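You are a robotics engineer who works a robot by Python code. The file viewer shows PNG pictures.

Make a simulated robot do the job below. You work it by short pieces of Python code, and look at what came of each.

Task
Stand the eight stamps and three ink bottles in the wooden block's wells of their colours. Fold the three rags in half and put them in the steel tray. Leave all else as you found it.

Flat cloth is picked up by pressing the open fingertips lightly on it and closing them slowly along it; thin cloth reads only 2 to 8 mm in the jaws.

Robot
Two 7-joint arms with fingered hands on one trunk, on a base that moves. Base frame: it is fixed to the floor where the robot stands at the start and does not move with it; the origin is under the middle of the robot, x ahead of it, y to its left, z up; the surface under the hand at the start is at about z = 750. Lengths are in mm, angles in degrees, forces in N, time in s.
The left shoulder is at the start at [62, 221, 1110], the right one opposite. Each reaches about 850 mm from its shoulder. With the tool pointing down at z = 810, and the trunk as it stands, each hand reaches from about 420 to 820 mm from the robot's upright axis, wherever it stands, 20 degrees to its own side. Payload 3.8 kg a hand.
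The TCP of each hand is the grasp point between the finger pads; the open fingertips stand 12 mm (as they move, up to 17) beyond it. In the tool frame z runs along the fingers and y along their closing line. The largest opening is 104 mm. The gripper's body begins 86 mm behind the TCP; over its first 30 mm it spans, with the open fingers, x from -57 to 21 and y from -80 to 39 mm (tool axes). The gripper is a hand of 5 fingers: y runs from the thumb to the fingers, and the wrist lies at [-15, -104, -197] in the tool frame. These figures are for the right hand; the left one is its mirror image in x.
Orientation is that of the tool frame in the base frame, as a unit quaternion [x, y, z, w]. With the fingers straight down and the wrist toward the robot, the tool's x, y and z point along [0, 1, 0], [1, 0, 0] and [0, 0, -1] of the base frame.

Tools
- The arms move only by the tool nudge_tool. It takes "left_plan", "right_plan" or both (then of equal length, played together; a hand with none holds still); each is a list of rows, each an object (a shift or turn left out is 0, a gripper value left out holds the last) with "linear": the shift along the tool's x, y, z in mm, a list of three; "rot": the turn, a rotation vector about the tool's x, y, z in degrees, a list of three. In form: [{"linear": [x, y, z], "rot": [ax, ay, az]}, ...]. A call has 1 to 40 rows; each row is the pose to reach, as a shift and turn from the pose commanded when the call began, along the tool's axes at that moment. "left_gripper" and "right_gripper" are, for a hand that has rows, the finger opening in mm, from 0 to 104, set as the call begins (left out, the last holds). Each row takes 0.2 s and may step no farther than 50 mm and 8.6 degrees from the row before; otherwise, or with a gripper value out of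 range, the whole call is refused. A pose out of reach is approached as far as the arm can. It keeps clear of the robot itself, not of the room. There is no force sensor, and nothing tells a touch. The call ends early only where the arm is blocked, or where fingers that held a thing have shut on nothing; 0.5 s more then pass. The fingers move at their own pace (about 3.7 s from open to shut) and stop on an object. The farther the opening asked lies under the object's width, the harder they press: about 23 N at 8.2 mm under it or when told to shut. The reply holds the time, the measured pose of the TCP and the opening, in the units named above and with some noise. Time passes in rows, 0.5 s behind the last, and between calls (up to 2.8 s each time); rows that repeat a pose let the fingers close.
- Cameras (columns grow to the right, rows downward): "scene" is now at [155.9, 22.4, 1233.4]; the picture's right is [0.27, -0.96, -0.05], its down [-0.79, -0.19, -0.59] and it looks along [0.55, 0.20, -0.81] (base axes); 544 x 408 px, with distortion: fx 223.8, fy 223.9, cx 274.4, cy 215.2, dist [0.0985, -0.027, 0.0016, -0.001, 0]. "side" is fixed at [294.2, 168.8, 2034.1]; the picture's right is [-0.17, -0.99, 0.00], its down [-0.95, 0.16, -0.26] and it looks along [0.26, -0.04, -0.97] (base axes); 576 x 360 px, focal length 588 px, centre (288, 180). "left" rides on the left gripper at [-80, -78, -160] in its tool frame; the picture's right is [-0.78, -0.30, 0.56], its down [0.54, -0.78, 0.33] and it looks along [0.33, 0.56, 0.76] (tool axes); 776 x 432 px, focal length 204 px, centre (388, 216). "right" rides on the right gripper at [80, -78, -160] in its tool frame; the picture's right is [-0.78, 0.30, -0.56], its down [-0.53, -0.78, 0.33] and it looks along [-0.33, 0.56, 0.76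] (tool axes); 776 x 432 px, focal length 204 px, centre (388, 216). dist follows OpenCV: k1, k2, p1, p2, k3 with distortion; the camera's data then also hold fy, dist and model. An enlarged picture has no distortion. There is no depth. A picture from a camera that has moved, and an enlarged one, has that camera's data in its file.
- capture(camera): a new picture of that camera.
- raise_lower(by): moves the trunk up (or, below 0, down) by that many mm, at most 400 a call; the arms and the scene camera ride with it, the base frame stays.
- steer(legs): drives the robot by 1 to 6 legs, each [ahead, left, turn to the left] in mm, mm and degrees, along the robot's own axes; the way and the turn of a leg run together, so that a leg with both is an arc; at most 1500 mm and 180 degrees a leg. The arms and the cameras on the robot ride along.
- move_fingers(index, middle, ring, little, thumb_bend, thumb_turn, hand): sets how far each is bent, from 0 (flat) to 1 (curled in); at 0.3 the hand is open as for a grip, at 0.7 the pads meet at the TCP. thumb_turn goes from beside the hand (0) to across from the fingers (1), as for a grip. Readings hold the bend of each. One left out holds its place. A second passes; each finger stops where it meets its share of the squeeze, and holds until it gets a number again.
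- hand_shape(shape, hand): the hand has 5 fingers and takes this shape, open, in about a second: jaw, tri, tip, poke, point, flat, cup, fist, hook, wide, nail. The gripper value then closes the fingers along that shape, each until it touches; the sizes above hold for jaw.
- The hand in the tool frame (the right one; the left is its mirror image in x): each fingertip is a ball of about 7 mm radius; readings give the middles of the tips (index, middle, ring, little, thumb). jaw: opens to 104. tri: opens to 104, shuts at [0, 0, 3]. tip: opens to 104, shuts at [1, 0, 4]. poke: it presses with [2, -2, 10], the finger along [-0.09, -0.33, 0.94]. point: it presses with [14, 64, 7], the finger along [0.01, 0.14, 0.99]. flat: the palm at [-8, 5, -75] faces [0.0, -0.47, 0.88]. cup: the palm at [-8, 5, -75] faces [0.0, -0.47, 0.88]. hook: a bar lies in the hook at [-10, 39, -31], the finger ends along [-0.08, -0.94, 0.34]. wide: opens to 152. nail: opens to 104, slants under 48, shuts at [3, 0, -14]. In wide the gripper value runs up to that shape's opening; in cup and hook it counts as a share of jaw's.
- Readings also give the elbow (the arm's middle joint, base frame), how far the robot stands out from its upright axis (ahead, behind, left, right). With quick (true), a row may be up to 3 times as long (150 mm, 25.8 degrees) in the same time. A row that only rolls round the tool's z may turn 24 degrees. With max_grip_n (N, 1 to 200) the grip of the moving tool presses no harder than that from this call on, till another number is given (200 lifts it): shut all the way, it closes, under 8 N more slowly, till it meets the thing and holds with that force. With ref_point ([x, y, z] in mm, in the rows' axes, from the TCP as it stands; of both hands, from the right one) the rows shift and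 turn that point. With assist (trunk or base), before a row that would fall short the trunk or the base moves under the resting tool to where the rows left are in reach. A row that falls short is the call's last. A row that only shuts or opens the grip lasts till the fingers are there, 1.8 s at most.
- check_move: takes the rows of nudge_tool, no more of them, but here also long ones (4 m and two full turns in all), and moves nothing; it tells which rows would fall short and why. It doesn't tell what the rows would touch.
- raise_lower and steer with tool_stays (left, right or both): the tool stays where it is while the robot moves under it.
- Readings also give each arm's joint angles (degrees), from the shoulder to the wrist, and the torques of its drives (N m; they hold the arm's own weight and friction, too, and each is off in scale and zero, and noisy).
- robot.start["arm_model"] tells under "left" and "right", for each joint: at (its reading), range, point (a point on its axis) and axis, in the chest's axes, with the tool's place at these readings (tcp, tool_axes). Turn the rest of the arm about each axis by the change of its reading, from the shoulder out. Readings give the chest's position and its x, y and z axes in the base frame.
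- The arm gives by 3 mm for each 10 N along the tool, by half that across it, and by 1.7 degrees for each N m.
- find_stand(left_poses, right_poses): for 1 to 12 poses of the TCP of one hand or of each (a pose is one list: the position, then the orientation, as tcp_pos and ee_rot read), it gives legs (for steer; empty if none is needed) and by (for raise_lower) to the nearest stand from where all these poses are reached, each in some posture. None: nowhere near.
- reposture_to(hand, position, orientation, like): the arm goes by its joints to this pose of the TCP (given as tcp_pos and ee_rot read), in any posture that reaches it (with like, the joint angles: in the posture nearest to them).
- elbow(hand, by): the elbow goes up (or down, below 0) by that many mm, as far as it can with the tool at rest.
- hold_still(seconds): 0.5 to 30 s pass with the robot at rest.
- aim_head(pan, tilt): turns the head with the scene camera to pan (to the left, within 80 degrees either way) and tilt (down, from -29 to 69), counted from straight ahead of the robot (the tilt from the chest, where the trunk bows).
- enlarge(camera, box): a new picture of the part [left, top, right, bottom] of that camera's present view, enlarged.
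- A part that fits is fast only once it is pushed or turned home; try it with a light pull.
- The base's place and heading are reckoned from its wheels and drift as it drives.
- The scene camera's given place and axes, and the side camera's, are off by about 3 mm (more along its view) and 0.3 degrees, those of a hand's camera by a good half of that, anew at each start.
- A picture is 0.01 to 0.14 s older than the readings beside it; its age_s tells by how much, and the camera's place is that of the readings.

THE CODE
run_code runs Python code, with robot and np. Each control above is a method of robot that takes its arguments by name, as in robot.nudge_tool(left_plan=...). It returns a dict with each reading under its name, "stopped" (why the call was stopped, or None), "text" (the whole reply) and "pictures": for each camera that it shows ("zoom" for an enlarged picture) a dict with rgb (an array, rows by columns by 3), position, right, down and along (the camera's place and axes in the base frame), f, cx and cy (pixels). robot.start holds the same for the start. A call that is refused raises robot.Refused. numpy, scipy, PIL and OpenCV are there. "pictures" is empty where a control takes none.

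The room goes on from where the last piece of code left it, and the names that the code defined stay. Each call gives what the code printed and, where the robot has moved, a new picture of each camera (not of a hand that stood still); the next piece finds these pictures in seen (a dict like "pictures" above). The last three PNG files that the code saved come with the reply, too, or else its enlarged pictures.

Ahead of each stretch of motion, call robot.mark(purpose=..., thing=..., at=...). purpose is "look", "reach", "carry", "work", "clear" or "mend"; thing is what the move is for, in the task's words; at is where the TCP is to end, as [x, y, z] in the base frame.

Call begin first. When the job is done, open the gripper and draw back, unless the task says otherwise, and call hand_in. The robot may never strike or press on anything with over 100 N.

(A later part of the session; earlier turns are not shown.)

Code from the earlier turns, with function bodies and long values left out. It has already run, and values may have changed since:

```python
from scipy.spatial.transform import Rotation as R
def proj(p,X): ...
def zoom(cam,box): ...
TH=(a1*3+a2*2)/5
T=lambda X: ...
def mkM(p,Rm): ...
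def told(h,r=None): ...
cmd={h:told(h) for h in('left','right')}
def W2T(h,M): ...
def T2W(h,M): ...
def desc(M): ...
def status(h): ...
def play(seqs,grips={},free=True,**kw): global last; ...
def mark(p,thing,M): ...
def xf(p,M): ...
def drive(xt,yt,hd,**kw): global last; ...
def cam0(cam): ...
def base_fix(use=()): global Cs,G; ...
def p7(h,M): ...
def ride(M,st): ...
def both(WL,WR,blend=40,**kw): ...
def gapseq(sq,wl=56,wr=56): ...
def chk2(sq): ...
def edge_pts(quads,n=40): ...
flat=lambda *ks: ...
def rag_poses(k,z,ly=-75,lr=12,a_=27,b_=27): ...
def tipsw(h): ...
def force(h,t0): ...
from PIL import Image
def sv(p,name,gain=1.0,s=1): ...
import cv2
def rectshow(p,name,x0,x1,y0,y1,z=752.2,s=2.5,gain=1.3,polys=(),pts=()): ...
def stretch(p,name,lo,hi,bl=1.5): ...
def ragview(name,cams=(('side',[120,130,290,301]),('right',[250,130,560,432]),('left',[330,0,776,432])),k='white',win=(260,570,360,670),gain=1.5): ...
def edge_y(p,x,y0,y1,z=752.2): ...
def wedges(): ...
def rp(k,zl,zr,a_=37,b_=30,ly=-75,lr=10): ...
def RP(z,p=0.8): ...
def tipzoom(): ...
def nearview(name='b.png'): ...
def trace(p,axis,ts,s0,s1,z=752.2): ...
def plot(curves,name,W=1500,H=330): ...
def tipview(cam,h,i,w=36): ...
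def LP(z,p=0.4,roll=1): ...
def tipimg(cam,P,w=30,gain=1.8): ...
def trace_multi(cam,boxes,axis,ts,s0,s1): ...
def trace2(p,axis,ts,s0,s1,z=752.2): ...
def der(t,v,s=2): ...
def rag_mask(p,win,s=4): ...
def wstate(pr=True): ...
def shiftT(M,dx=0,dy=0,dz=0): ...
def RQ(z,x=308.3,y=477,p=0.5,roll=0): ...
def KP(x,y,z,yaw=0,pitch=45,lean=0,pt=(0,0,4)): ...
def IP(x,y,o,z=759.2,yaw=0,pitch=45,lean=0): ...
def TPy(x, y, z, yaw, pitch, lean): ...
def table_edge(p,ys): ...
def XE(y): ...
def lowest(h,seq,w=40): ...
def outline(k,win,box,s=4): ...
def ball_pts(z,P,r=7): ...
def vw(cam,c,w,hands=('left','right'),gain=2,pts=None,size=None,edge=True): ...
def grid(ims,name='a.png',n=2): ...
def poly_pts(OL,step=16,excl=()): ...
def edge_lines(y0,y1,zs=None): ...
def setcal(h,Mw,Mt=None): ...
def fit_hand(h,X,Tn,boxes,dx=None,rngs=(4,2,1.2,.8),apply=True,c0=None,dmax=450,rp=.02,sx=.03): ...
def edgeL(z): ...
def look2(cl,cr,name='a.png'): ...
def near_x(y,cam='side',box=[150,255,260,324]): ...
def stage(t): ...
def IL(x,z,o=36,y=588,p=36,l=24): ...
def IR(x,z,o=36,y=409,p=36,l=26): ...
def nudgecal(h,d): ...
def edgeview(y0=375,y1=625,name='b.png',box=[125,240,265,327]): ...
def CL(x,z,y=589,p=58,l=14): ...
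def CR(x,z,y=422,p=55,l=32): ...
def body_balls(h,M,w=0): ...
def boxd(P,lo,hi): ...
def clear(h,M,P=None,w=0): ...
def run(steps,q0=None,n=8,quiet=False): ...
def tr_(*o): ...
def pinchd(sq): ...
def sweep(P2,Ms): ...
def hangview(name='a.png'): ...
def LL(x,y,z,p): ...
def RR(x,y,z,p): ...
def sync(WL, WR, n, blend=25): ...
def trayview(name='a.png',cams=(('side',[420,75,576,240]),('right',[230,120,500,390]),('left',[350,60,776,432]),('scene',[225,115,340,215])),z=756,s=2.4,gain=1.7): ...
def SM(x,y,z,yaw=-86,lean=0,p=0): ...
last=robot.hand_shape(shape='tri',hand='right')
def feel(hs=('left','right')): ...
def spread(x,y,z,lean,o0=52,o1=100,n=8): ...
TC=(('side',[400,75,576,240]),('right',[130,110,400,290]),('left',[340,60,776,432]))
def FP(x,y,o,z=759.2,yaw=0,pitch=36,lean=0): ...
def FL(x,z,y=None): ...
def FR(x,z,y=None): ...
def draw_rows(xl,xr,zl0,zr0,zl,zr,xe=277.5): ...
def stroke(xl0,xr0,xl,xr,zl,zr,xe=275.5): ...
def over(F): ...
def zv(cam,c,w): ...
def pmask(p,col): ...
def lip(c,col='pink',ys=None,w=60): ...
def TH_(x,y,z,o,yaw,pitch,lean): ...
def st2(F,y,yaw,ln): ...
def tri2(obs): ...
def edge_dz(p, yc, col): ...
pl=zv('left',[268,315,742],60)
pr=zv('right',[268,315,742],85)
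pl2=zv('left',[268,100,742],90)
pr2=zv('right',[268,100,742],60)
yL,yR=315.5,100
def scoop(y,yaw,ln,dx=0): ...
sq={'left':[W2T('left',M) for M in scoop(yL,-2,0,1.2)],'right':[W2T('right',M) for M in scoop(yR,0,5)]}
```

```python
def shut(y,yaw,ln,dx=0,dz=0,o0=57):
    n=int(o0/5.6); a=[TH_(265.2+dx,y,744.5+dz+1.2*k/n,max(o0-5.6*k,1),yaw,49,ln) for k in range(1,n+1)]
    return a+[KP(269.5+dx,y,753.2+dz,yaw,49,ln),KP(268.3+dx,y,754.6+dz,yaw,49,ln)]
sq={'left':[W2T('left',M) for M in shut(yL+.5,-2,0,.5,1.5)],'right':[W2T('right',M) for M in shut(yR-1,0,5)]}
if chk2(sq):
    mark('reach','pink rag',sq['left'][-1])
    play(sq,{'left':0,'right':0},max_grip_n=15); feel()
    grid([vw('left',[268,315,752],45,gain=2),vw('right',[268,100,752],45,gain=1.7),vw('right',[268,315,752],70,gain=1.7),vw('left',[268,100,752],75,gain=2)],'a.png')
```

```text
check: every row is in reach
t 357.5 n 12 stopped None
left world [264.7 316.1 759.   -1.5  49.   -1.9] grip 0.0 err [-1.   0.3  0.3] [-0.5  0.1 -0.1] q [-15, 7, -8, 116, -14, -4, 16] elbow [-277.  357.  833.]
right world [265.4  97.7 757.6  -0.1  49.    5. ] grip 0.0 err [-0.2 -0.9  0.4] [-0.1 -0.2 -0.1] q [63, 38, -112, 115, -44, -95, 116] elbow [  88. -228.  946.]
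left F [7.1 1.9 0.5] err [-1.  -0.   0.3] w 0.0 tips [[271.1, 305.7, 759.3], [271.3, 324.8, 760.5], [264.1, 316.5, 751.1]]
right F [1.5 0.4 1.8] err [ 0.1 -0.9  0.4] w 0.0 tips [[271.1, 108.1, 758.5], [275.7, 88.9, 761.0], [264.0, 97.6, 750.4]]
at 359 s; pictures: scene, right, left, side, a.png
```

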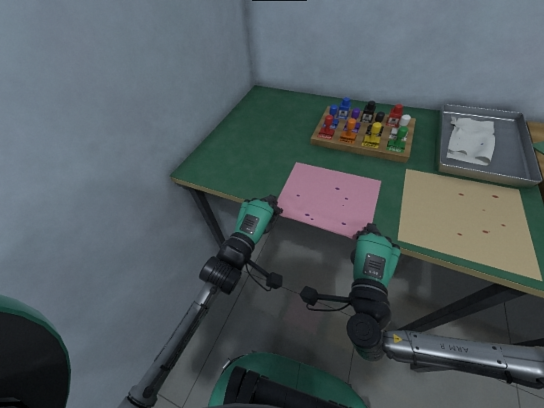

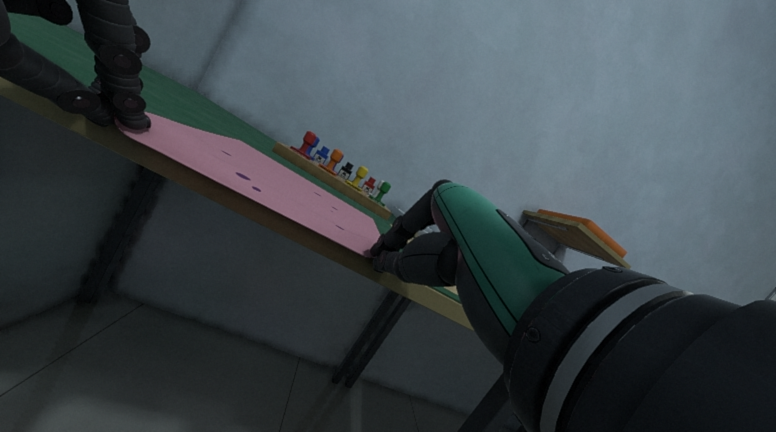

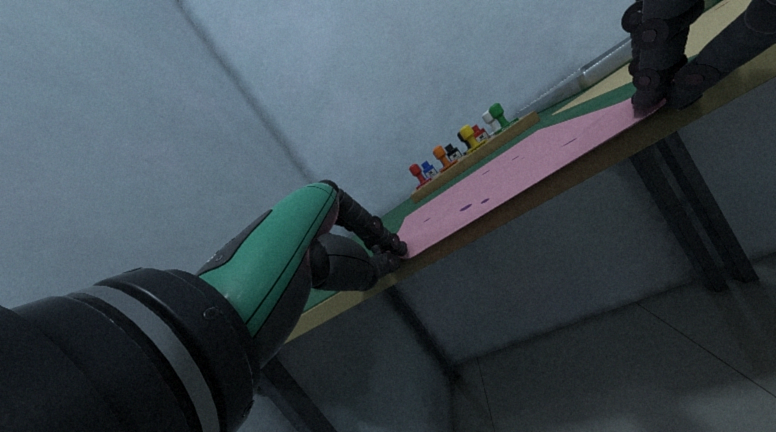

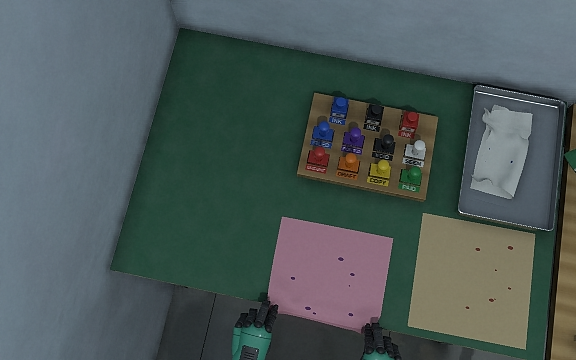

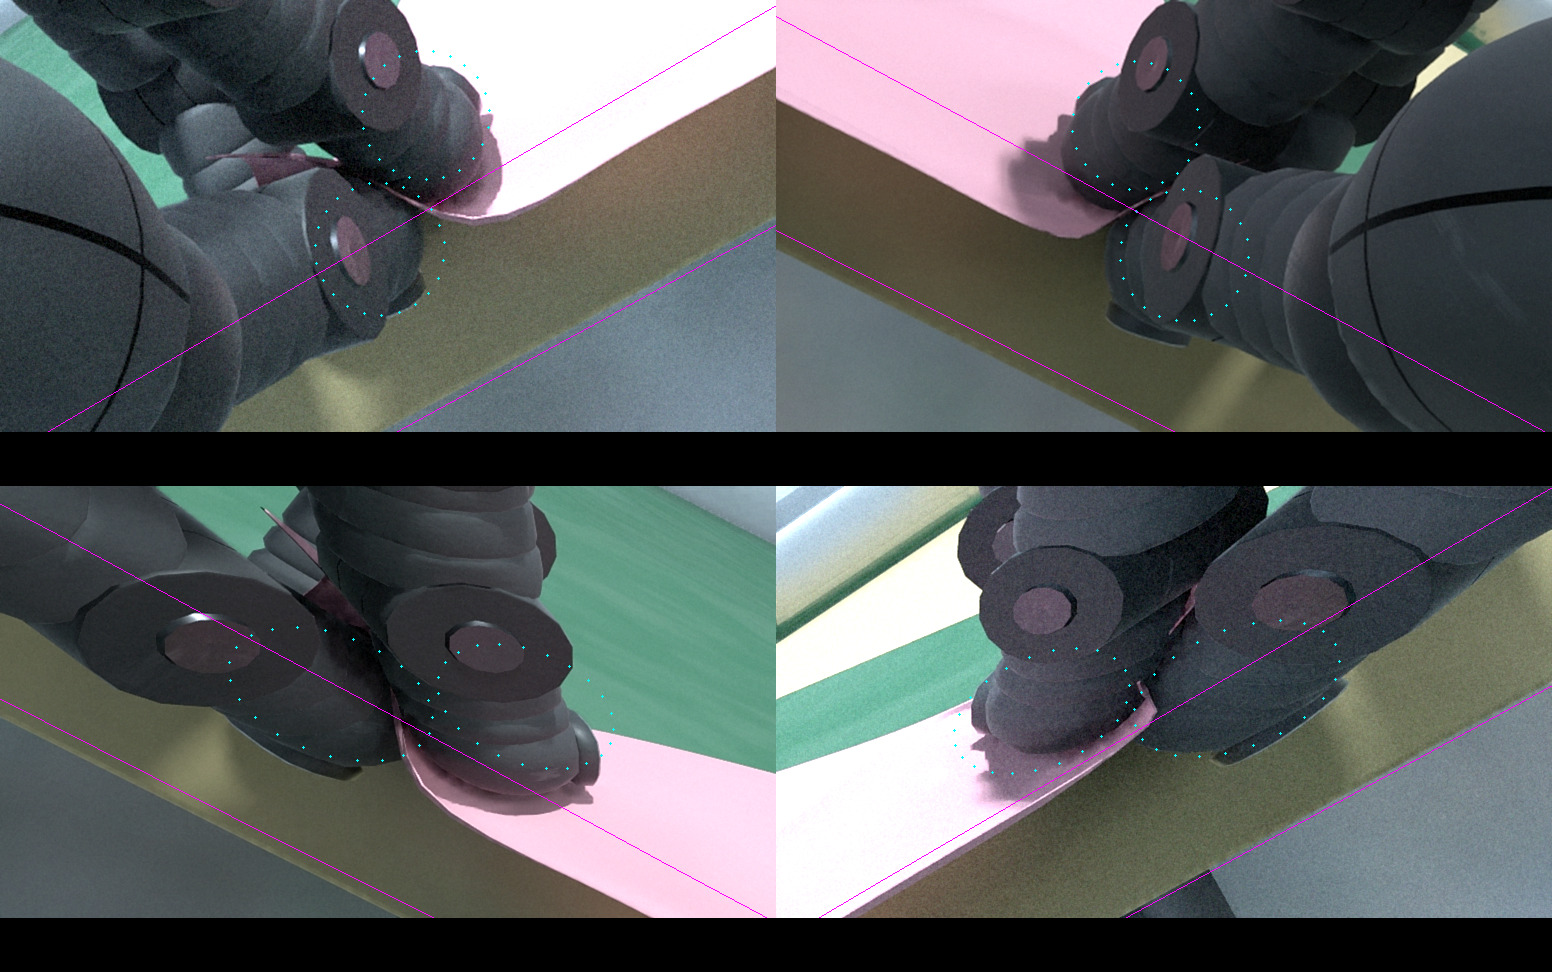

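```python
P2=(30,20,-28)
preL=KP(809,-90,1085,-60,42,15); preR=KP(601,-90,1085,-50,42,28)
EL,ER=ride(preL,P2),ride(preR,P2); print(desc(EL),desc(ER))
def mid(A,Bm,t):
    from scipy.spatial.transform import Slerp
    return mkM(A[:3,3]*(1-t)+Bm[:3,3]*t,Slerp([0,1],R.from_matrix([A[:3,:3],Bm[:3,:3]]))(t).as_matrix())
def pair(c,ang,d,z,oL,oR):   # pinch line with centre c, direction ang (deg, left pinch), length d
    u=np.array([np.cos(np.radians(ang)),np.sin(np.radians(ang))])*d/2
    return KP(*(np.array(c)+u),z,*oL),KP(*(np.array(c)-u),z,*oR)
pe=lambda M:T((M@[0,0,4,1])[:3]); ce=(pe(EL)+pe(ER))/2; de=pe(EL)-pe(ER); ae=np.degrees(np.arctan2(de[1],de[0])); print(ce,ae)
hd=last['robot x, y, heading'][2]-TH; dy=hd-P2[2]; print(hd,dy)
W=[pair((267,207),90,213,768,(-2.5,49,0),(1,49,6)),
   pair((278,207),90,209,812,(-3,49,0),(1,49,7)),
   pair((325,212),89,208,905,(-4,47,0),(0,47,9)),
   pair((365,255),75,208,1000,(-10,45,4),(-4,45,15)),
   pair((388,335),53,208,1062,(-18,43,10),(-10,43,23)),(EL,ER)]
WL=[w[0] for w in W]; WR=[w[1] for w in W]
sq=sync(WL,WR,21,30); print(gapseq(sq,0,0),pinchd(sq)); chk2(sq)
st=(-209,114,7.5,0)
q=run([(str(i),st,*w) for i,w in enumerate(W) if i in (2,3,4,5)])
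s2=(*P2,0)
q=run([('pre',s2,preL,preR),('td',s2,LL(812,-75,975,34),RR(604,-75,975,34)),('rev',s2,LL(812,-212,860,25),RR(604,-212,860,25)),('end',s2,LL(812,-98,785,15),RR(604,-98,785,15))],q0=q)
```

```text
[ 492.3  479.3 1087.9  -24.6   44.1   -1.9] [ 322.8  357.5 1087.6  -14.6   43.6   17.8]
[ 410.31  418.95 1085.  ] 35.37648125446674
7.5786826940542475 35.57868269405425
20 [216, 212, 210, 209, 209, 208, 208, 207, 206, 207, 207, 206, 205, 204, 205, 207, 206, 206, 206, 207, 208]
check: every row is in reach
2 (-209, 114, 7.5, 0) gap 24
    l q [5, 17, -13, 130, -2, -38, 17] err 0 mg 14 elb [-179, 420, 827] wr [110, 346, 966] body [69, 299] d 317 ('wallL', 189)
    r q [78, 47, -99, 131, -23, -87, 104] err 0 mg 13 elb [111, -262, 1022] wr [108, 62, 963] body [268, -415] d 311 ('stamps', 250)
3 (-209, 114, 7.5, 0) gap 31
    l q [31, 26, -12, 121, 18, -51, 13] err 0 mg 14 elb [-70, 479, 871] wr [179, 394, 1069] body [185, 343] d 358 ('wallL', 130)
    r q [86, 39, -86, 130, -5, -90, 98] err 0 mg 12 elb [142, -226, 1051] wr [125, 103, 1061] body [304, -383] d 316 ('stamps', 279)
4 (-209, 114, 7.5, 0) gap 54
    l q [50, 33, -13, 103, 39, -51, -1] err 0 mg 25 elb [-14, 518, 937] wr [242, 465, 1138] body [246, 375] d 433 ('wallL', 91)
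    r q [91, 18, -80, 118, 1, -99, 97] err 0 mg 15 elb [174, -123, 1065] wr [114, 195, 1122] body [349, -285] d 371 ('stamps', 327)
5 (-209, 114, 7.5, 0) gap 48
    l q [62, 35, -15, 84, 56, -48, -21] err 0 mg 43 elb [13, 529, 981] wr [288, 533, 1162] body [275, 382] d 502 ('wallL', 80)
    r q [93, -3, -79, 96, -1, -98, 100] err 0 mg 16 elb [166, -16, 1079] wr [113, 303, 1142] body [355, -178] d 461 ('wallL', 248)
pre (30, 20, -28, 0) gap 48
    l q [61, 36, -15, 86, 55, -48, -20] err 0 mg 58 elb [450, 233, 978] wr [671, 73, 1162] body [271, 385] d 495 ('wallF', 24)
    r q [93, -2, -79, 97, -1, -99, 100] err 0 mg 16 elb [259, -305, 1079] wr [395, -12, 1142] body [355, -180] d 456 ('wallF', 253)
td (30, 20, -28, 0) gap 48
    l q [53, 37, -16, 84, 56, -45, -24] err 0 mg 58 elb [431, 249, 952] wr [681, 77, 1081] body [246, 391] d 501 ('wallF', 20)
    r q [83, -2, -85, 95, -4, -95, 110] err 0 mg 16 elb [249, -301, 1026] wr [401, -10, 1055] body [344, -180] d 464 ('stamps', 170)
rev (30, 20, -28, 0) gap 52
    l q [63, 16, -29, 57, 40, -38, -22] err 0 mg 39 elb [437, 131, 958] wr [690, -76, 995] body [307, 289] d 574 ('wallF', 17)
    r q [75, 20, -87, 98, -2, -75, 115] err 0 mg 22 elb [179, -391, 990] wr [411, -158, 967] body [324, -293] d 452 ('rimR', 68)
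end (30, 20, -28, 0) gap 55
    l q [55, 28, -28, 62, 49, -43, -30] err 0 mg 41 elb [429, 197, 938] wr [703, 15, 949] body [269, 344] d 562 ('wallF', 13)
    r q [68, 3, -89, 84, -1, -76, 120] err 0 mg 26 elb [211, -309, 955] wr [424, -61, 919] body [315, -206] d 501 ('rimN', 15)
at 362 s; pictures: scene, side
```

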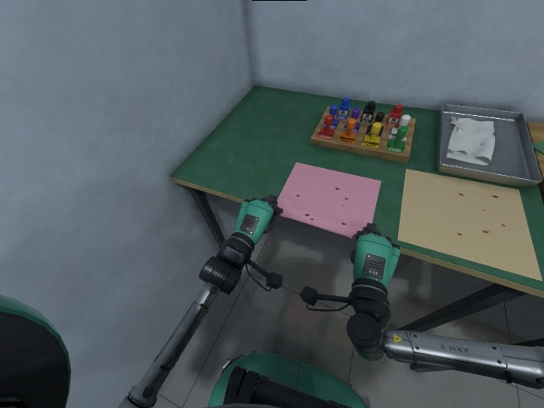

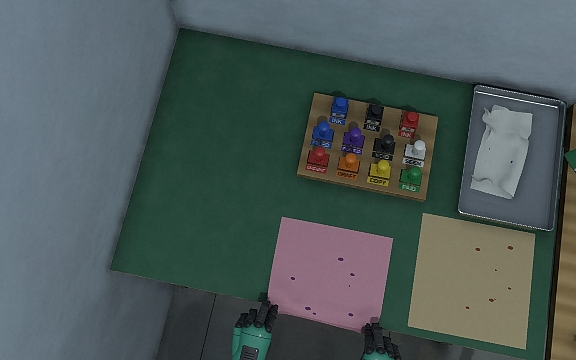

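```python
preL=KP(796,-85,1100,-60,42,15); preR=KP(588,-85,1100,-50,42,28)
EL,ER=ride(preL,P2),ride(preR,P2); W[-1]=(EL,ER); W[-2]=pair((380,335),53,208,1072,(-18,43,10),(-10,43,23))
sq=sync([w[0] for w in W],[w[1] for w in W],21,30); print(gapseq(sq,0,0),pinchd(sq))
if chk2(sq):
    mark('carry','pink rag',sq['left'][-1])
    play(sq); feel(); hangview('a.png')
```

```text
20 [216, 212, 210, 209, 209, 208, 208, 207, 206, 207, 207, 206, 205, 204, 205, 207, 206, 206, 206, 207, 208]
check: every row is in reach
t 369.9 n 21 stopped None
left world [ 477.9  478.9 1100.5  -24.    43.8   -2.4] grip 0.0 err [ 0.2  3.2 -2.3] [-0.5  0.5  0. ] q [63, 37, -16, 86, 57, -48, -19] elbow [  3. 537. 984.]
right world [ 308.9  354.5 1102.3  -14.6   43.6   17.7] grip 0.0 err [-0.2  0.5 -0.3] [-0.1  0.  -0. ] q [97, -3, -80, 98, 3, -100, 101] elbow [ 163.  -17. 1093.]
left F [-9.1 -8.6 -9.3] err [-0.9  3.  -2.3] w 0.0 tips [[479.0, 467.5, 1097.3], [485.9, 486.3, 1103.5], [477.0, 480.8, 1095.8]]
right F [-7.9 -8.2 -4.7] err [-0.4  0.4 -0.3] w 0.0 tips [[314.6, 359.9, 1104.2], [315.3, 347.5, 1100.5], [307.9, 354.4, 1094.8]]
at 371 s; pictures: scene, right, left, side, a.png
```

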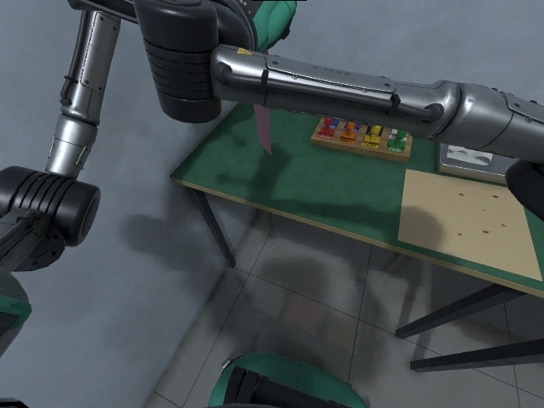

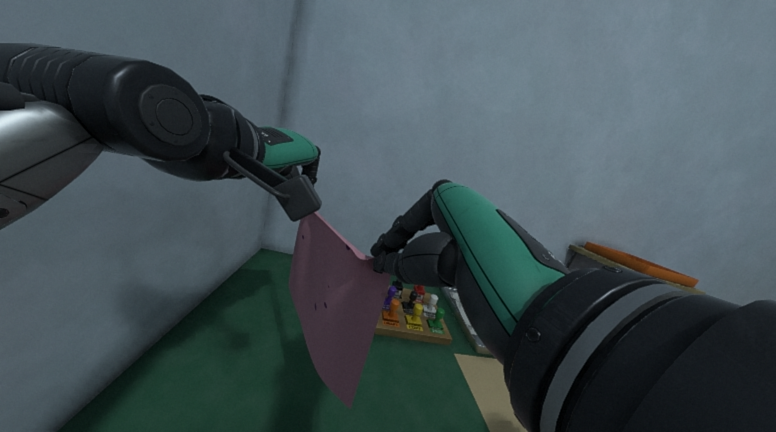

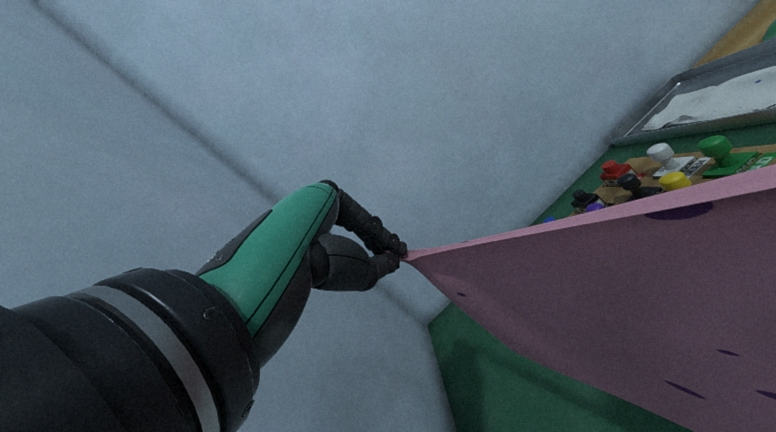

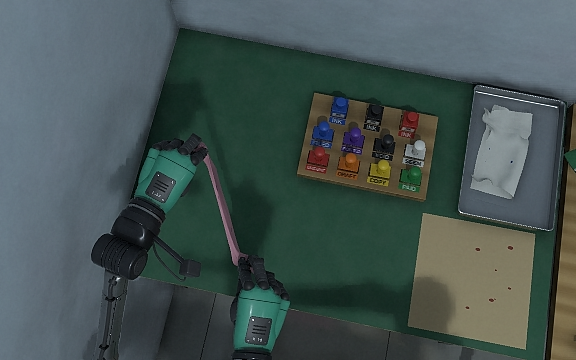

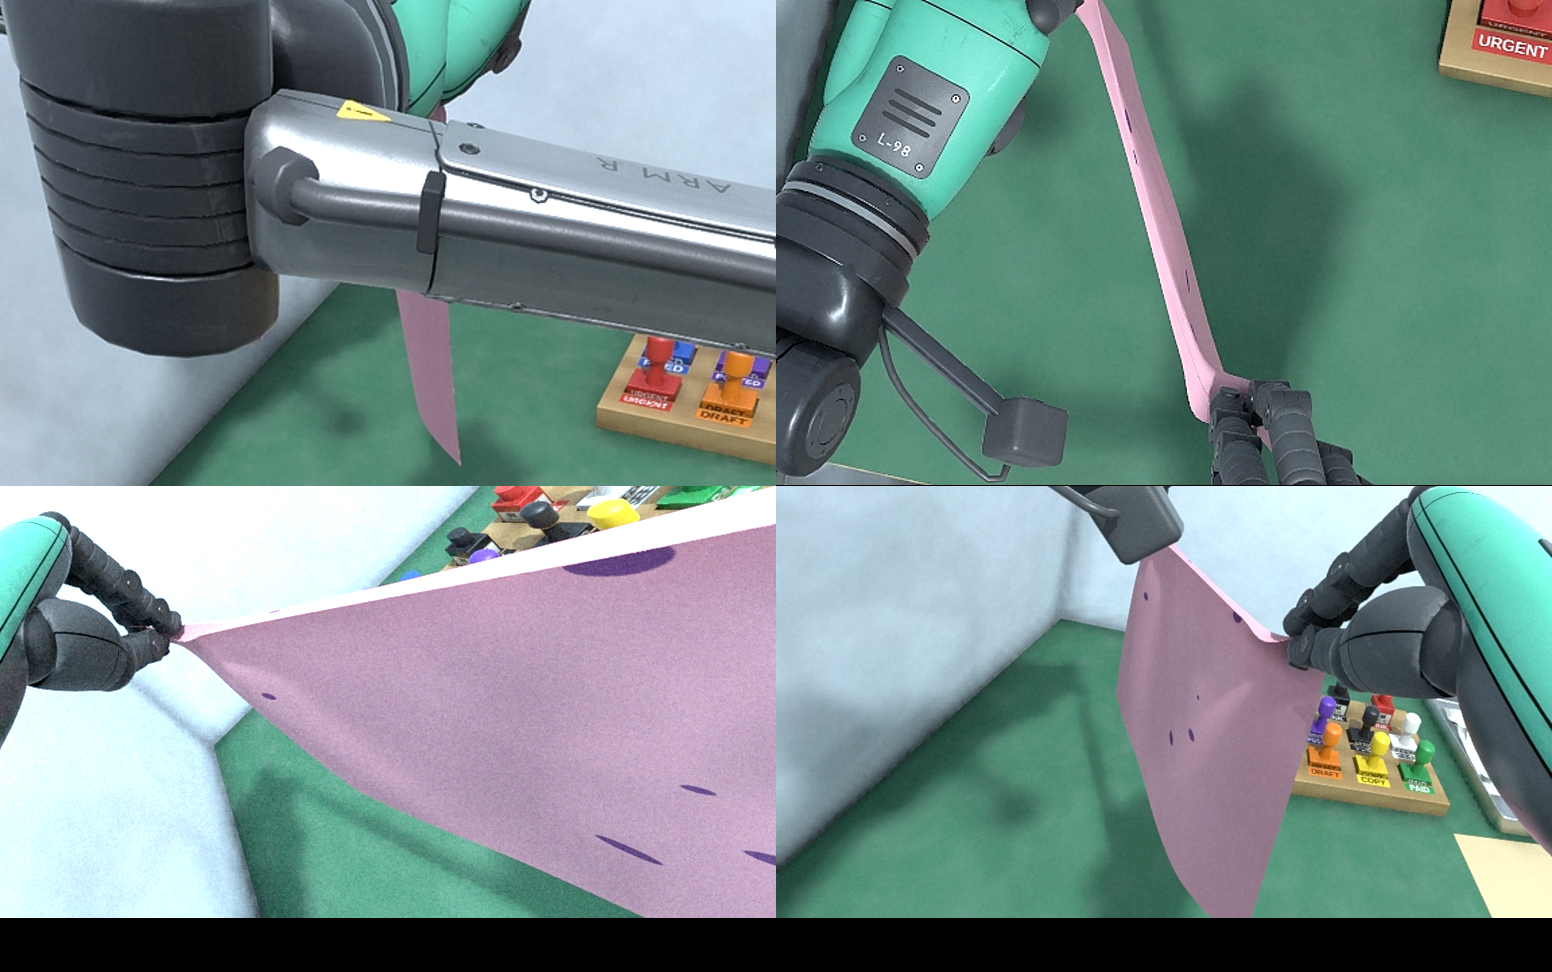

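```python
pR=xf(robot.capture(camera='right')['pictures']['right'],cam0('right')); pL=xf(robot.capture(camera='left')['pictures']['left'],cam0('left'))
pS=xf(zoom('scene',[200,70,320,160]),cam0('scene'))
def zb(cam,box,gain=2):
    z=xf(zoom(cam,box),cam0(cam)); a=np.clip(z['rgb'].astype(float)*gain,0,255).astype(np.uint8); a=cv2.resize(a,(776,int(a.shape[0]*776/a.shape[1]))); o=np.zeros((486,776,3),np.uint8); o[:min(486,a.shape[0])]=a[:486]; return z,o
z1,a1=zb('right',[270,195,410,273],1.8); z2,a2=zb('left',[370,215,510,293],1.8); z3,a3=zb('left',[600,150,776,248],1.8); z4,a4=zb('side',[170,125,290,200],1.5); z5,a5=zb('side',[170,200,290,275],1.5)
z6,a6=zb('right',[200,270,480,426],2)
grid([a1,a2,a3,a6,a4,a5],'a.png')
def ray(p,uv):
    d=p['along']+p['right']*(uv[0]-p['cx'])/p['f']+p['down']*(uv[1]-p['cy'])/p['f']; return T(p['position']),T(d/np.linalg.norm(d))
pl_,pr_=[np.array(tipsw(h)[4]) for h in ('left','right')]; nrm=np.cross(pl_-pr_,[0,0,1]); nrm/=np.linalg.norm(nrm)
for name,uv in (('bottom near',(349,407)),('bottom far',(289,288)),('spot big',(348,248)),('spot a',(325,305)),('spot b',(316,307))):
    o,d=ray(pR,uv); print(name,[ (o+d*(((pr_+nrm*k)-o)@nrm)/(d@nrm)).round().tolist() for k in (0,10,20)])
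print(nrm)
```

```text
bottom near [[292.0, 343.0, 926.0], [304.0, 339.0, 907.0], [315.0, 335.0, 888.0]]
bottom far [[449.0, 460.0, 936.0], [472.0, 465.0, 918.0], [496.0, 470.0, 900.0]]
spot big [[351.0, 387.0, 1079.0], [367.0, 386.0, 1071.0], [383.0, 386.0, 1064.0]]
spot a [[362.0, 395.0, 989.0], [379.0, 395.0, 975.0], [396.0, 395.0, 961.0]]
spot b [[377.0, 406.0, 971.0], [395.0, 407.0, 955.0], [412.0, 408.0, 940.0]]
[ 0.6 -0.8  0. ]
at 371 s; pictures: a.png
```

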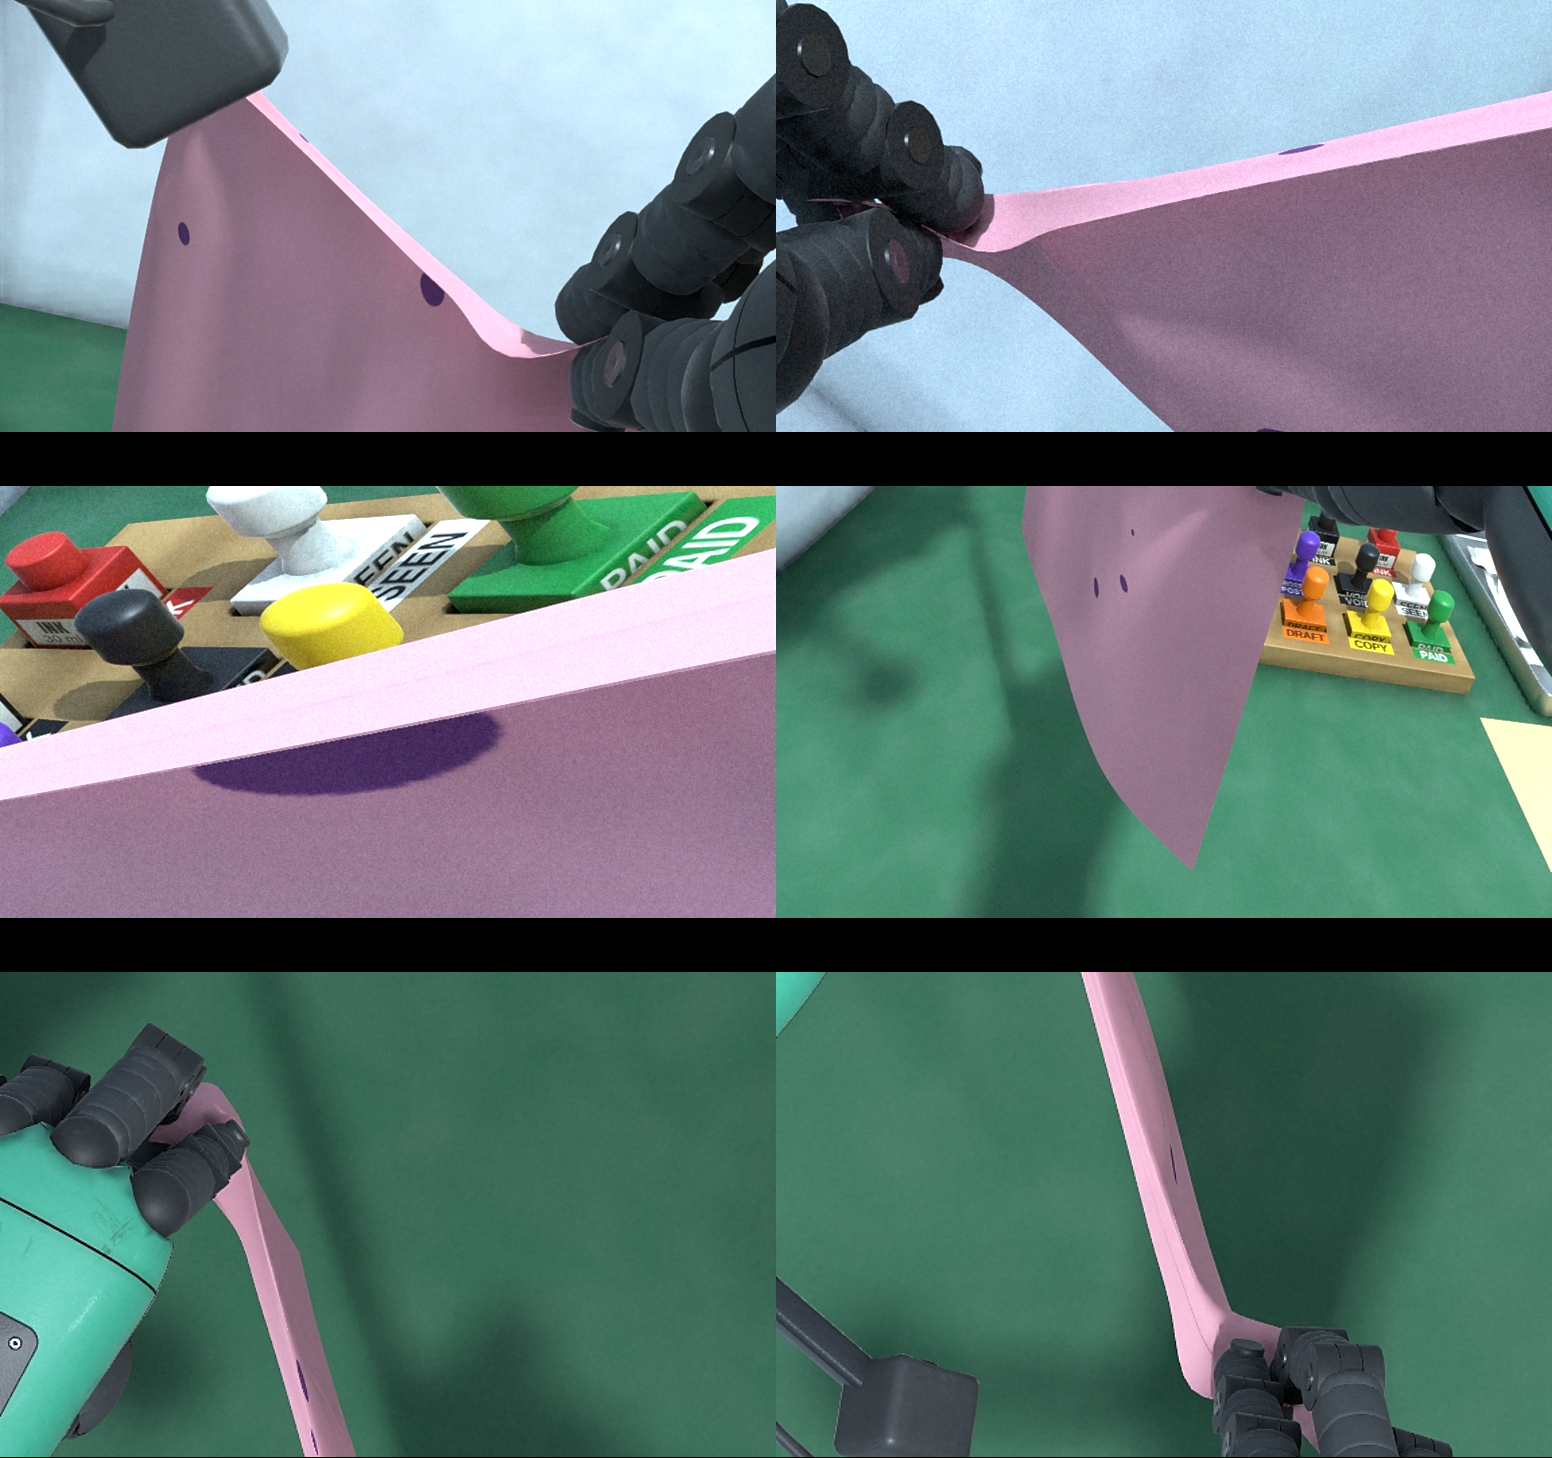

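```python
sweep(P2,[T2W(h,told(h)) for h in cmd])
mark('carry','pink rag',W2T('left',preL))
drive(*P2)
for h in cmd: print(status(h))
hangview('a.png')
```

```text
[[478, 479], [554, 401], [621, 316], [680, 224], [729, 127], [767, 25], [795, -80]]
[[309, 354], [373, 295], [431, 228], [481, 157], [524, 80], [559, 0], [585, -84]]
t 374.0 None stand [23.89 20.51] -27.52351874553326
left world [ 796.2  -83.2 1099.6  -59.1   32.9  -25.6] grip 0.0 err [0. 0. 0.] [0. 0. 0.] q [63, 37, -16, 86, 57, -48, -19] elbow [441. 240. 984.]
right world [ 586.3  -84.  1101.8  -49.4   47.7   -8.4] grip 0.0 err [0. 0. 0.] [0. 0. 0.] q [97, -3, -80, 98, 3, -100, 101] elbow [ 253. -305. 1093.]
at 375 s; pictures: scene, right, left, side, a.png
```

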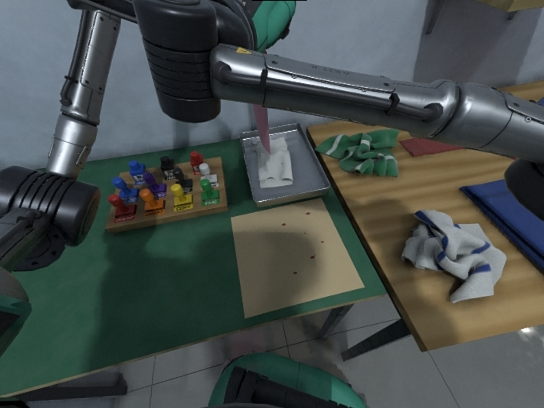

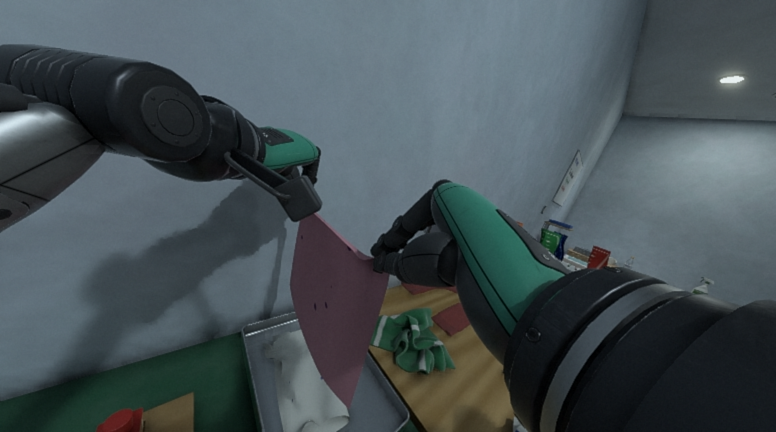

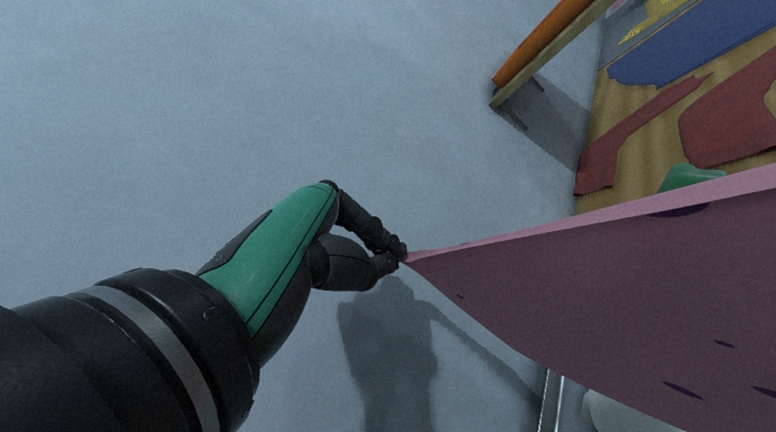

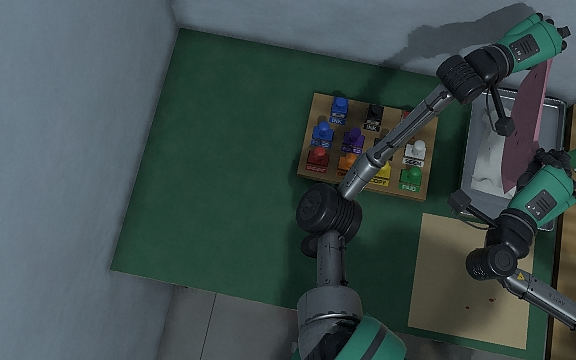

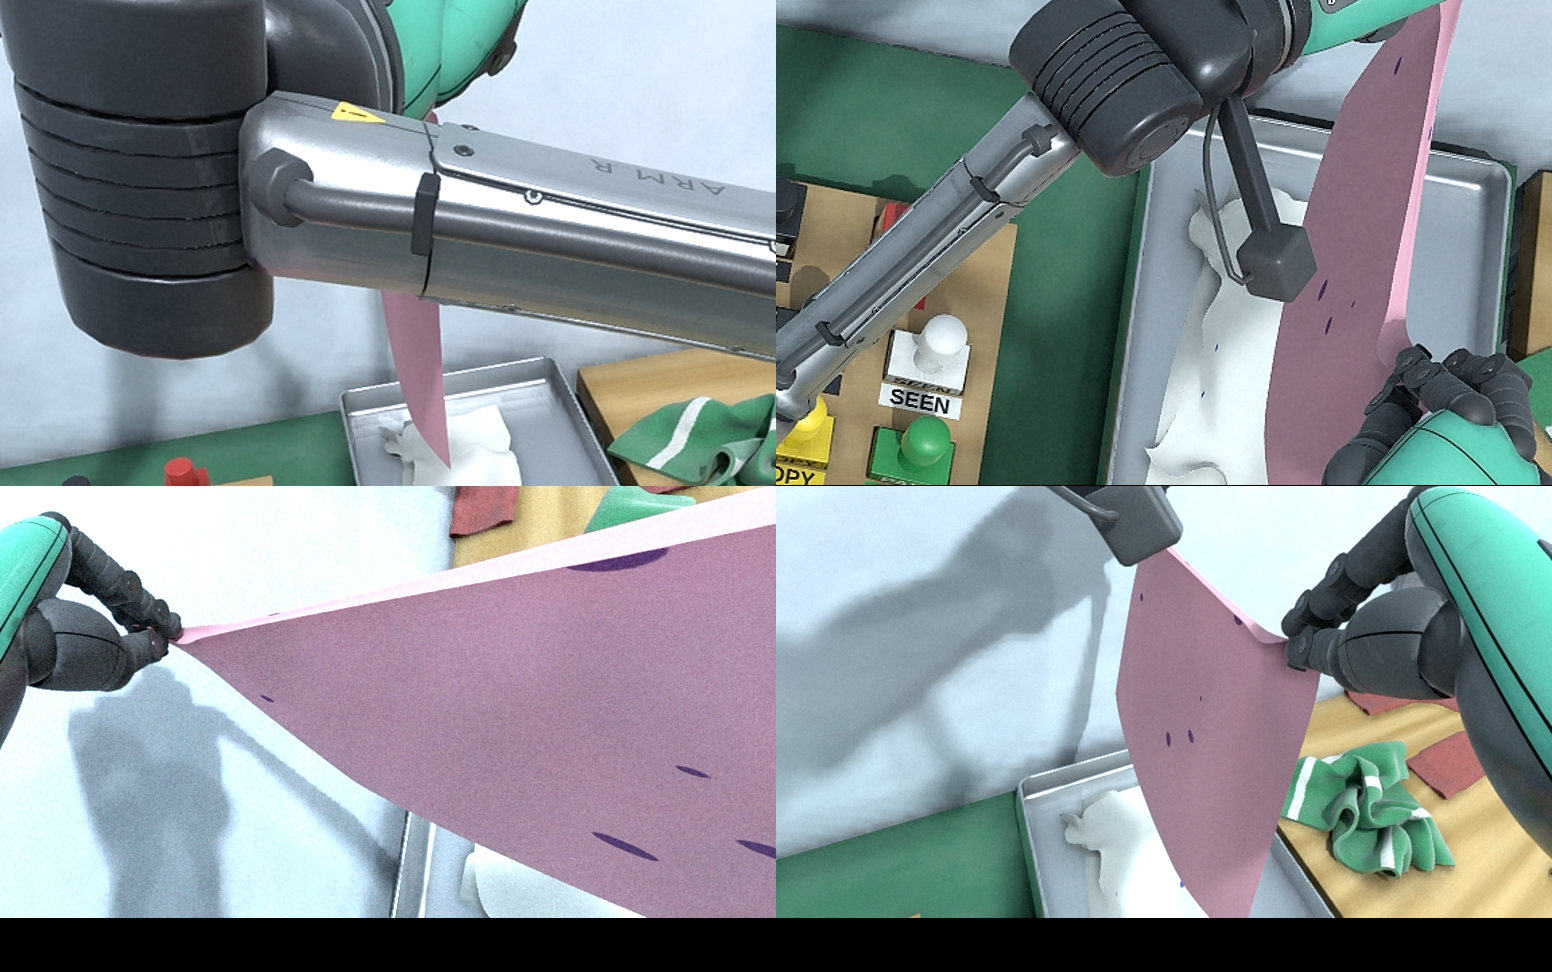

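```python
ps=base_fix()
for h in cmd: print(status(h), tipsw(h)[4])
zs={}
zs['sc'],a1=zb('scene',[240,120,300,165],1.6); zs['sd1'],a2=zb('side',[470,165,550,215],1.6); zs['sd2'],a3=zb('side',[485,55,565,105],1.6); zs['r1'],a4=zb('right',[280,355,418,432],2); zs['r2'],a5=zb('right',[240,255,360,322],2); zs['l'],a6=zb('left',[480,320,620,398],2.2)
grid([a1,a2,a3,a4,a5,a6],'a.png'); print({k:z['rgb'].shape for k,z in zs.items()})
```

```text
base fix [-1.6 -5.9  6.4] [ 0.19  0.17 -0.15] 0.14 [158]
left world [ 793.9  -89.5 1099.6  -59.3   32.8  -25.7] grip 0.0 err [0. 0. 0.] [0. 0. 0.] q [63, 37, -16, 86, 57, -48, -19] elbow [441. 240. 984.] [795.3, -86.5, 1094.3]
right world [ 584.1  -89.7 1101.8  -49.5   47.7   -8.5] grip 0.0 err [0. 0. 0.] [0. 0. 0.] q [97, -3, -80, 98, 3, -100, 101] elbow [ 253. -305. 1093.] [583.2, -89.3, 1094.3]
{'sc': (410, 544, 3), 'sd1': (360, 576, 3), 'sd2': (360, 576, 3), 'r1': (432, 776, 3), 'r2': (432, 776, 3), 'l': (432, 776, 3)}
at 375 s; pictures: a.png
```

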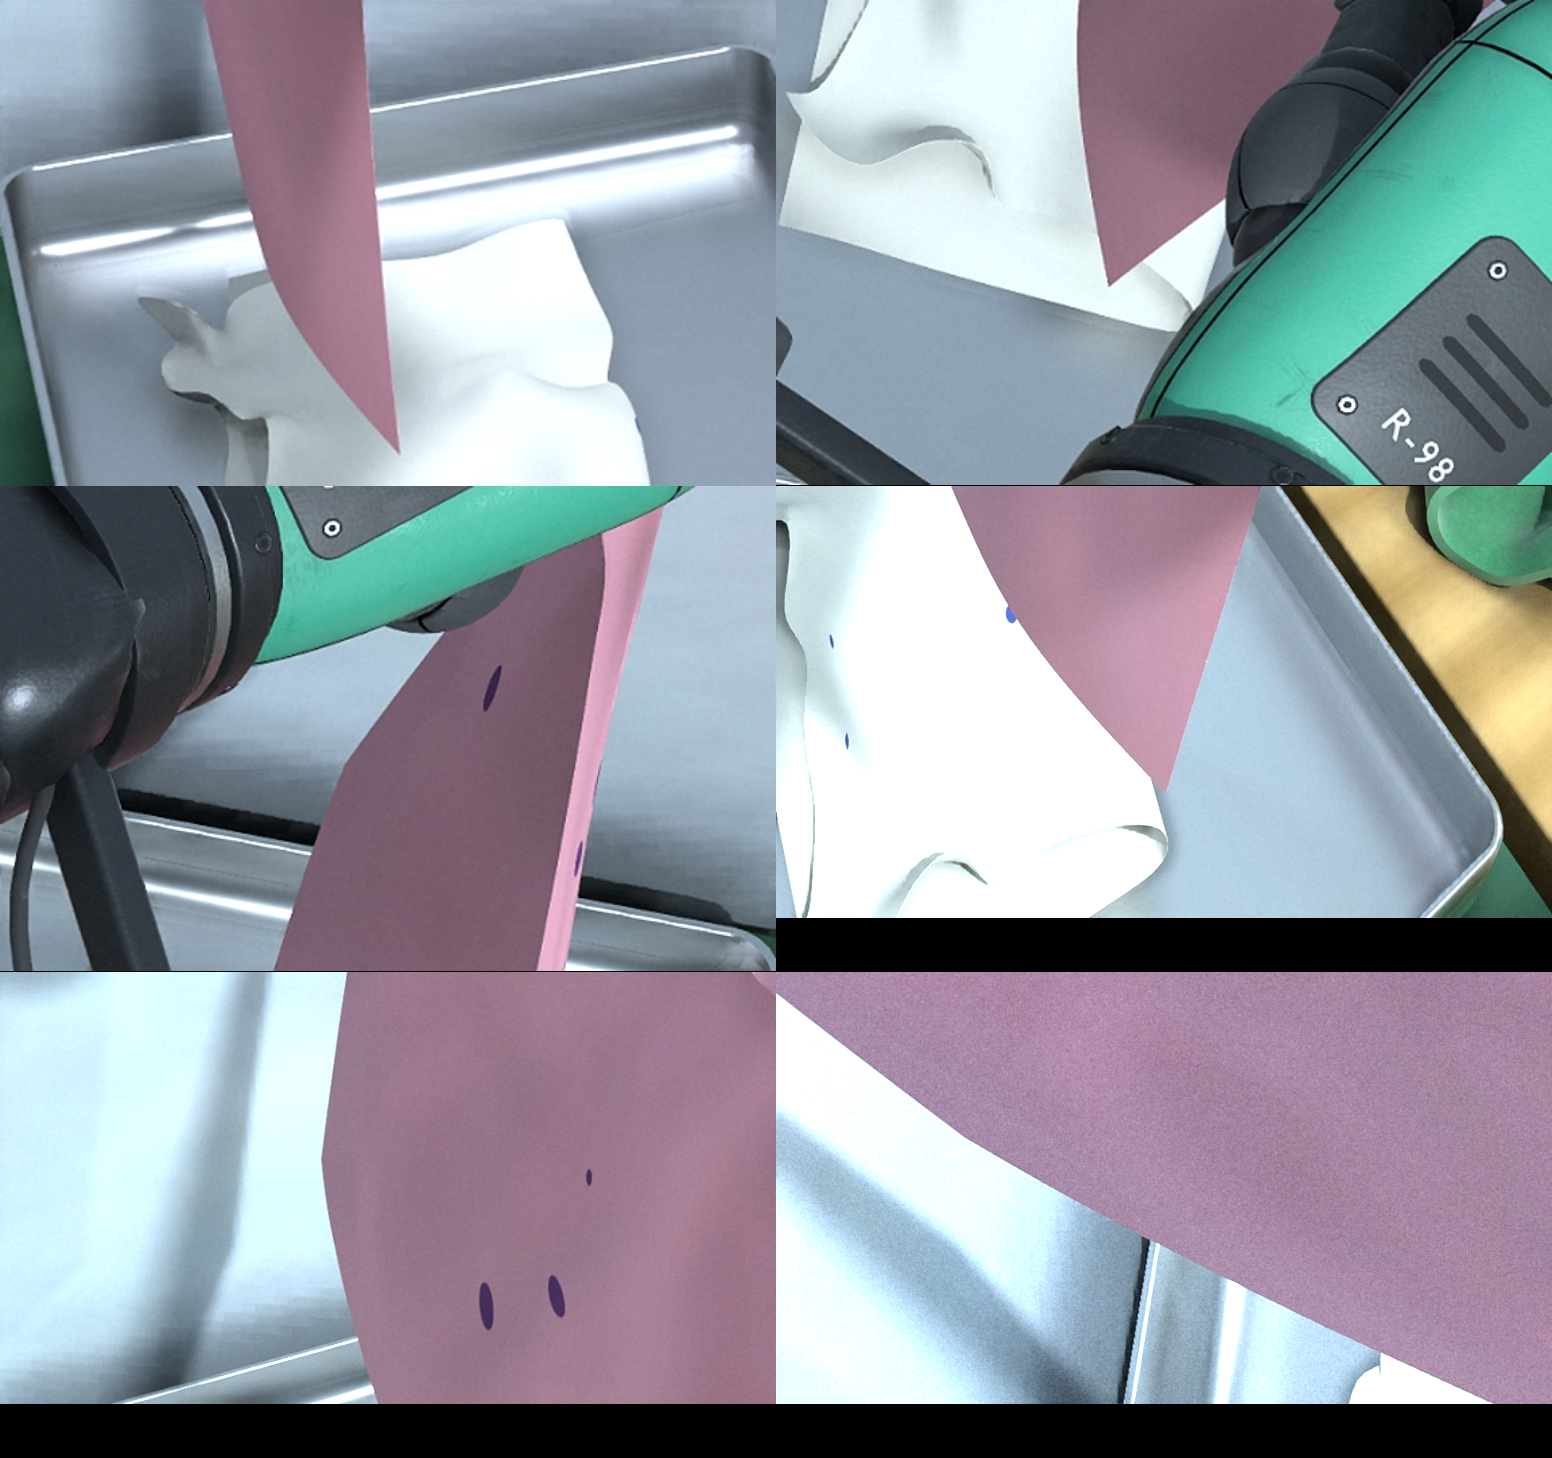

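```python
k1=544/776;k2=576/776
print('near',tri2([(zs['sc'],(400*k1,455*k1)),(zs['sd1'],((1109-776)*k2,286*k2)),(zs['r1'],(1166-776,794-486))]))
print('near',tri2([(zs['sc'],(400*k1,455*k1)),(zs['sd1'],((1109-776)*k2,286*k2))]))
print('far',tri2([(zs['sd2'],(345*k2,(766-486)*k2)),(zs['r2'],(322,1160-972)),(zs['l'],(966-776,1137-972))]))
print('far',tri2([(zs['sd2'],(345*k2,(766-486)*k2)),(zs['r2'],(322,1160-972))]))
print('white near top corner etc', tri2([(zs['sd1'],((990-776)*k2,195*k2)),(zs['r1'],(988-776,884-486))]))
print('white bump', tri2([(zs['sd1'],((970-776)*k2,142*k2)),(zs['r1'],(955-776,856-486))]))
print('white loop', tri2([(zs['sd1'],((1170-776)*k2,285*k2)),(zs['r1'],(1150-776,826-486))]))
```

```text
near (array([569.8, -98.8, 901.3]), [[1.5, -2.2], [1.9, 3.9], [-6.7, 1.0]])
near (array([571.4, -98.7, 899.4]), [[0.2, -0.0], [-0.2, -0.1]])
far (array([ 819.9, -108.7,  895.8]), [[7.8, -3.7], [-1.3, -4.2], [13.3, 14.8]])
far (array([ 818.3, -107.7,  895.4]), [[3.2, 1.2], [-3.4, 0.6]])
white near top corner etc (array([ 623.2, -109.1,  780.2]), [[2.6, 5.6], [-5.9, -3.9]])
white bump (array([ 637.3, -106.4,  771.9]), [[4.9, 6.9], [-8.6, -3.0]])
white loop (array([ 603.8, -143.8,  801.1]), [[0.2, 5.8], [-3.8, -6.1]])
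at 375 s; pictures: none, as the robot has not moved
```

```python
nudgecal('left',[0,0,-7])
xl,xr=806,600
def LL(x,y,z,p): return KP(x,y,z,-60,p,15)
def RR(x,y,z,p): return KP(x,y,z,-50,p,28)
path=[(-76,968,35),(-97,944,32),(-214,835,25),(-162,828,20),(-118,792,15)]
WL=[LL(xl,y+3,z+2,p) for y,z,p in path]; WR=[RR(xr,y,z,p) for y,z,p in path]
WL[-1]=LL(xl,-118,792,15)
sq=sync(WL,WR,30,18); print(gapseq(sq,0,0),pinchd(sq))
for h in cmd: print(h,[clear(h,T2W(h,M)) for M in sq[h][::4]+sq[h][-1:]])
print([pe(T2W('left',M))[1:].round().astype(int).tolist() for M in sq['left']])
if chk2(sq):
    mark('work','pink rag',sq['left'][-1])
    play(sq); feel(); trayview('a.png',cams=TC)
```

```text
46 [209, 209, 208, 208, 208, 207, 207, 207, 206, 206, 206, 206, 206, 206, 206, 206, 206, 206, 206, 206, 206, 206, 206, 206, 206, 206, 206, 206, 206, 206]
left [('wallF', 37), ('wallF', 32), ('wallF', 27), ('wallF', 25), ('wallF', 24), ('wallF', 23), ('wallF', 21), ('wallF', 19), ('wallF', 19)]
right [('wallF', 266), ('stamps', 226), ('stamps', 173), ('rimN', 142), ('rimN', 101), ('rimR', 56), ('rimN', 43), ('rimN', 15), ('rimN', 14)]
[[-91, 1086], [-89, 1076], [-87, 1062], [-85, 1048], [-83, 1034], [-81, 1020], [-78, 1006], [-76, 992], [-75, 978], [-78, 965], [-88, 953], [-98, 942], [-110, 931], [-121, 921], [-132, 910], [-144, 900], [-155, 889], [-166, 879], [-178, 868], [-189, 858], [-200, 847], [-205, 839], [-195, 835], [-180, 833], [-165, 830], [-152, 823], [-140, 813], [-129, 802], [-121, 795], [-118, 792]]
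check: every row is in reach
t 381.8 n 30 stopped None
left world [ 804.6 -116.7  796.2  -60.1   20.7   -5.1] grip 0.0 err [0.3 0.9 0.5] [-0.1 -0.2 -0. ] q [58, 26, -29, 59, 49, -43, -32] elbow [425. 187. 945.]
right world [ 597.2 -118.2  795.2  -50.1   30.5    6.9] grip 0.0 err [-0.6  0.5 -0.2] [-0.3  0.  -0.2] q [76, 3, -95, 84, 7, -76, 124] elbow [ 218. -319.  985.]
left F [-12.2   0.9  -5.5] err [-0.1  1.   0.5] w 0.0 tips [[797.7, -124.8, 789.9], [816.1, -116.5, 795.9], [805.5, -112.1, 792.8]]
right F [-13.   -4.1   0.5] err [-0.7  0.3 -0.2] w 0.0 tips [[605.3, -117.4, 795.1], [597.3, -126.4, 790.0], [594.3, -115.2, 788.9]]
at 382 s; pictures: scene, right, left, side, a.png
```

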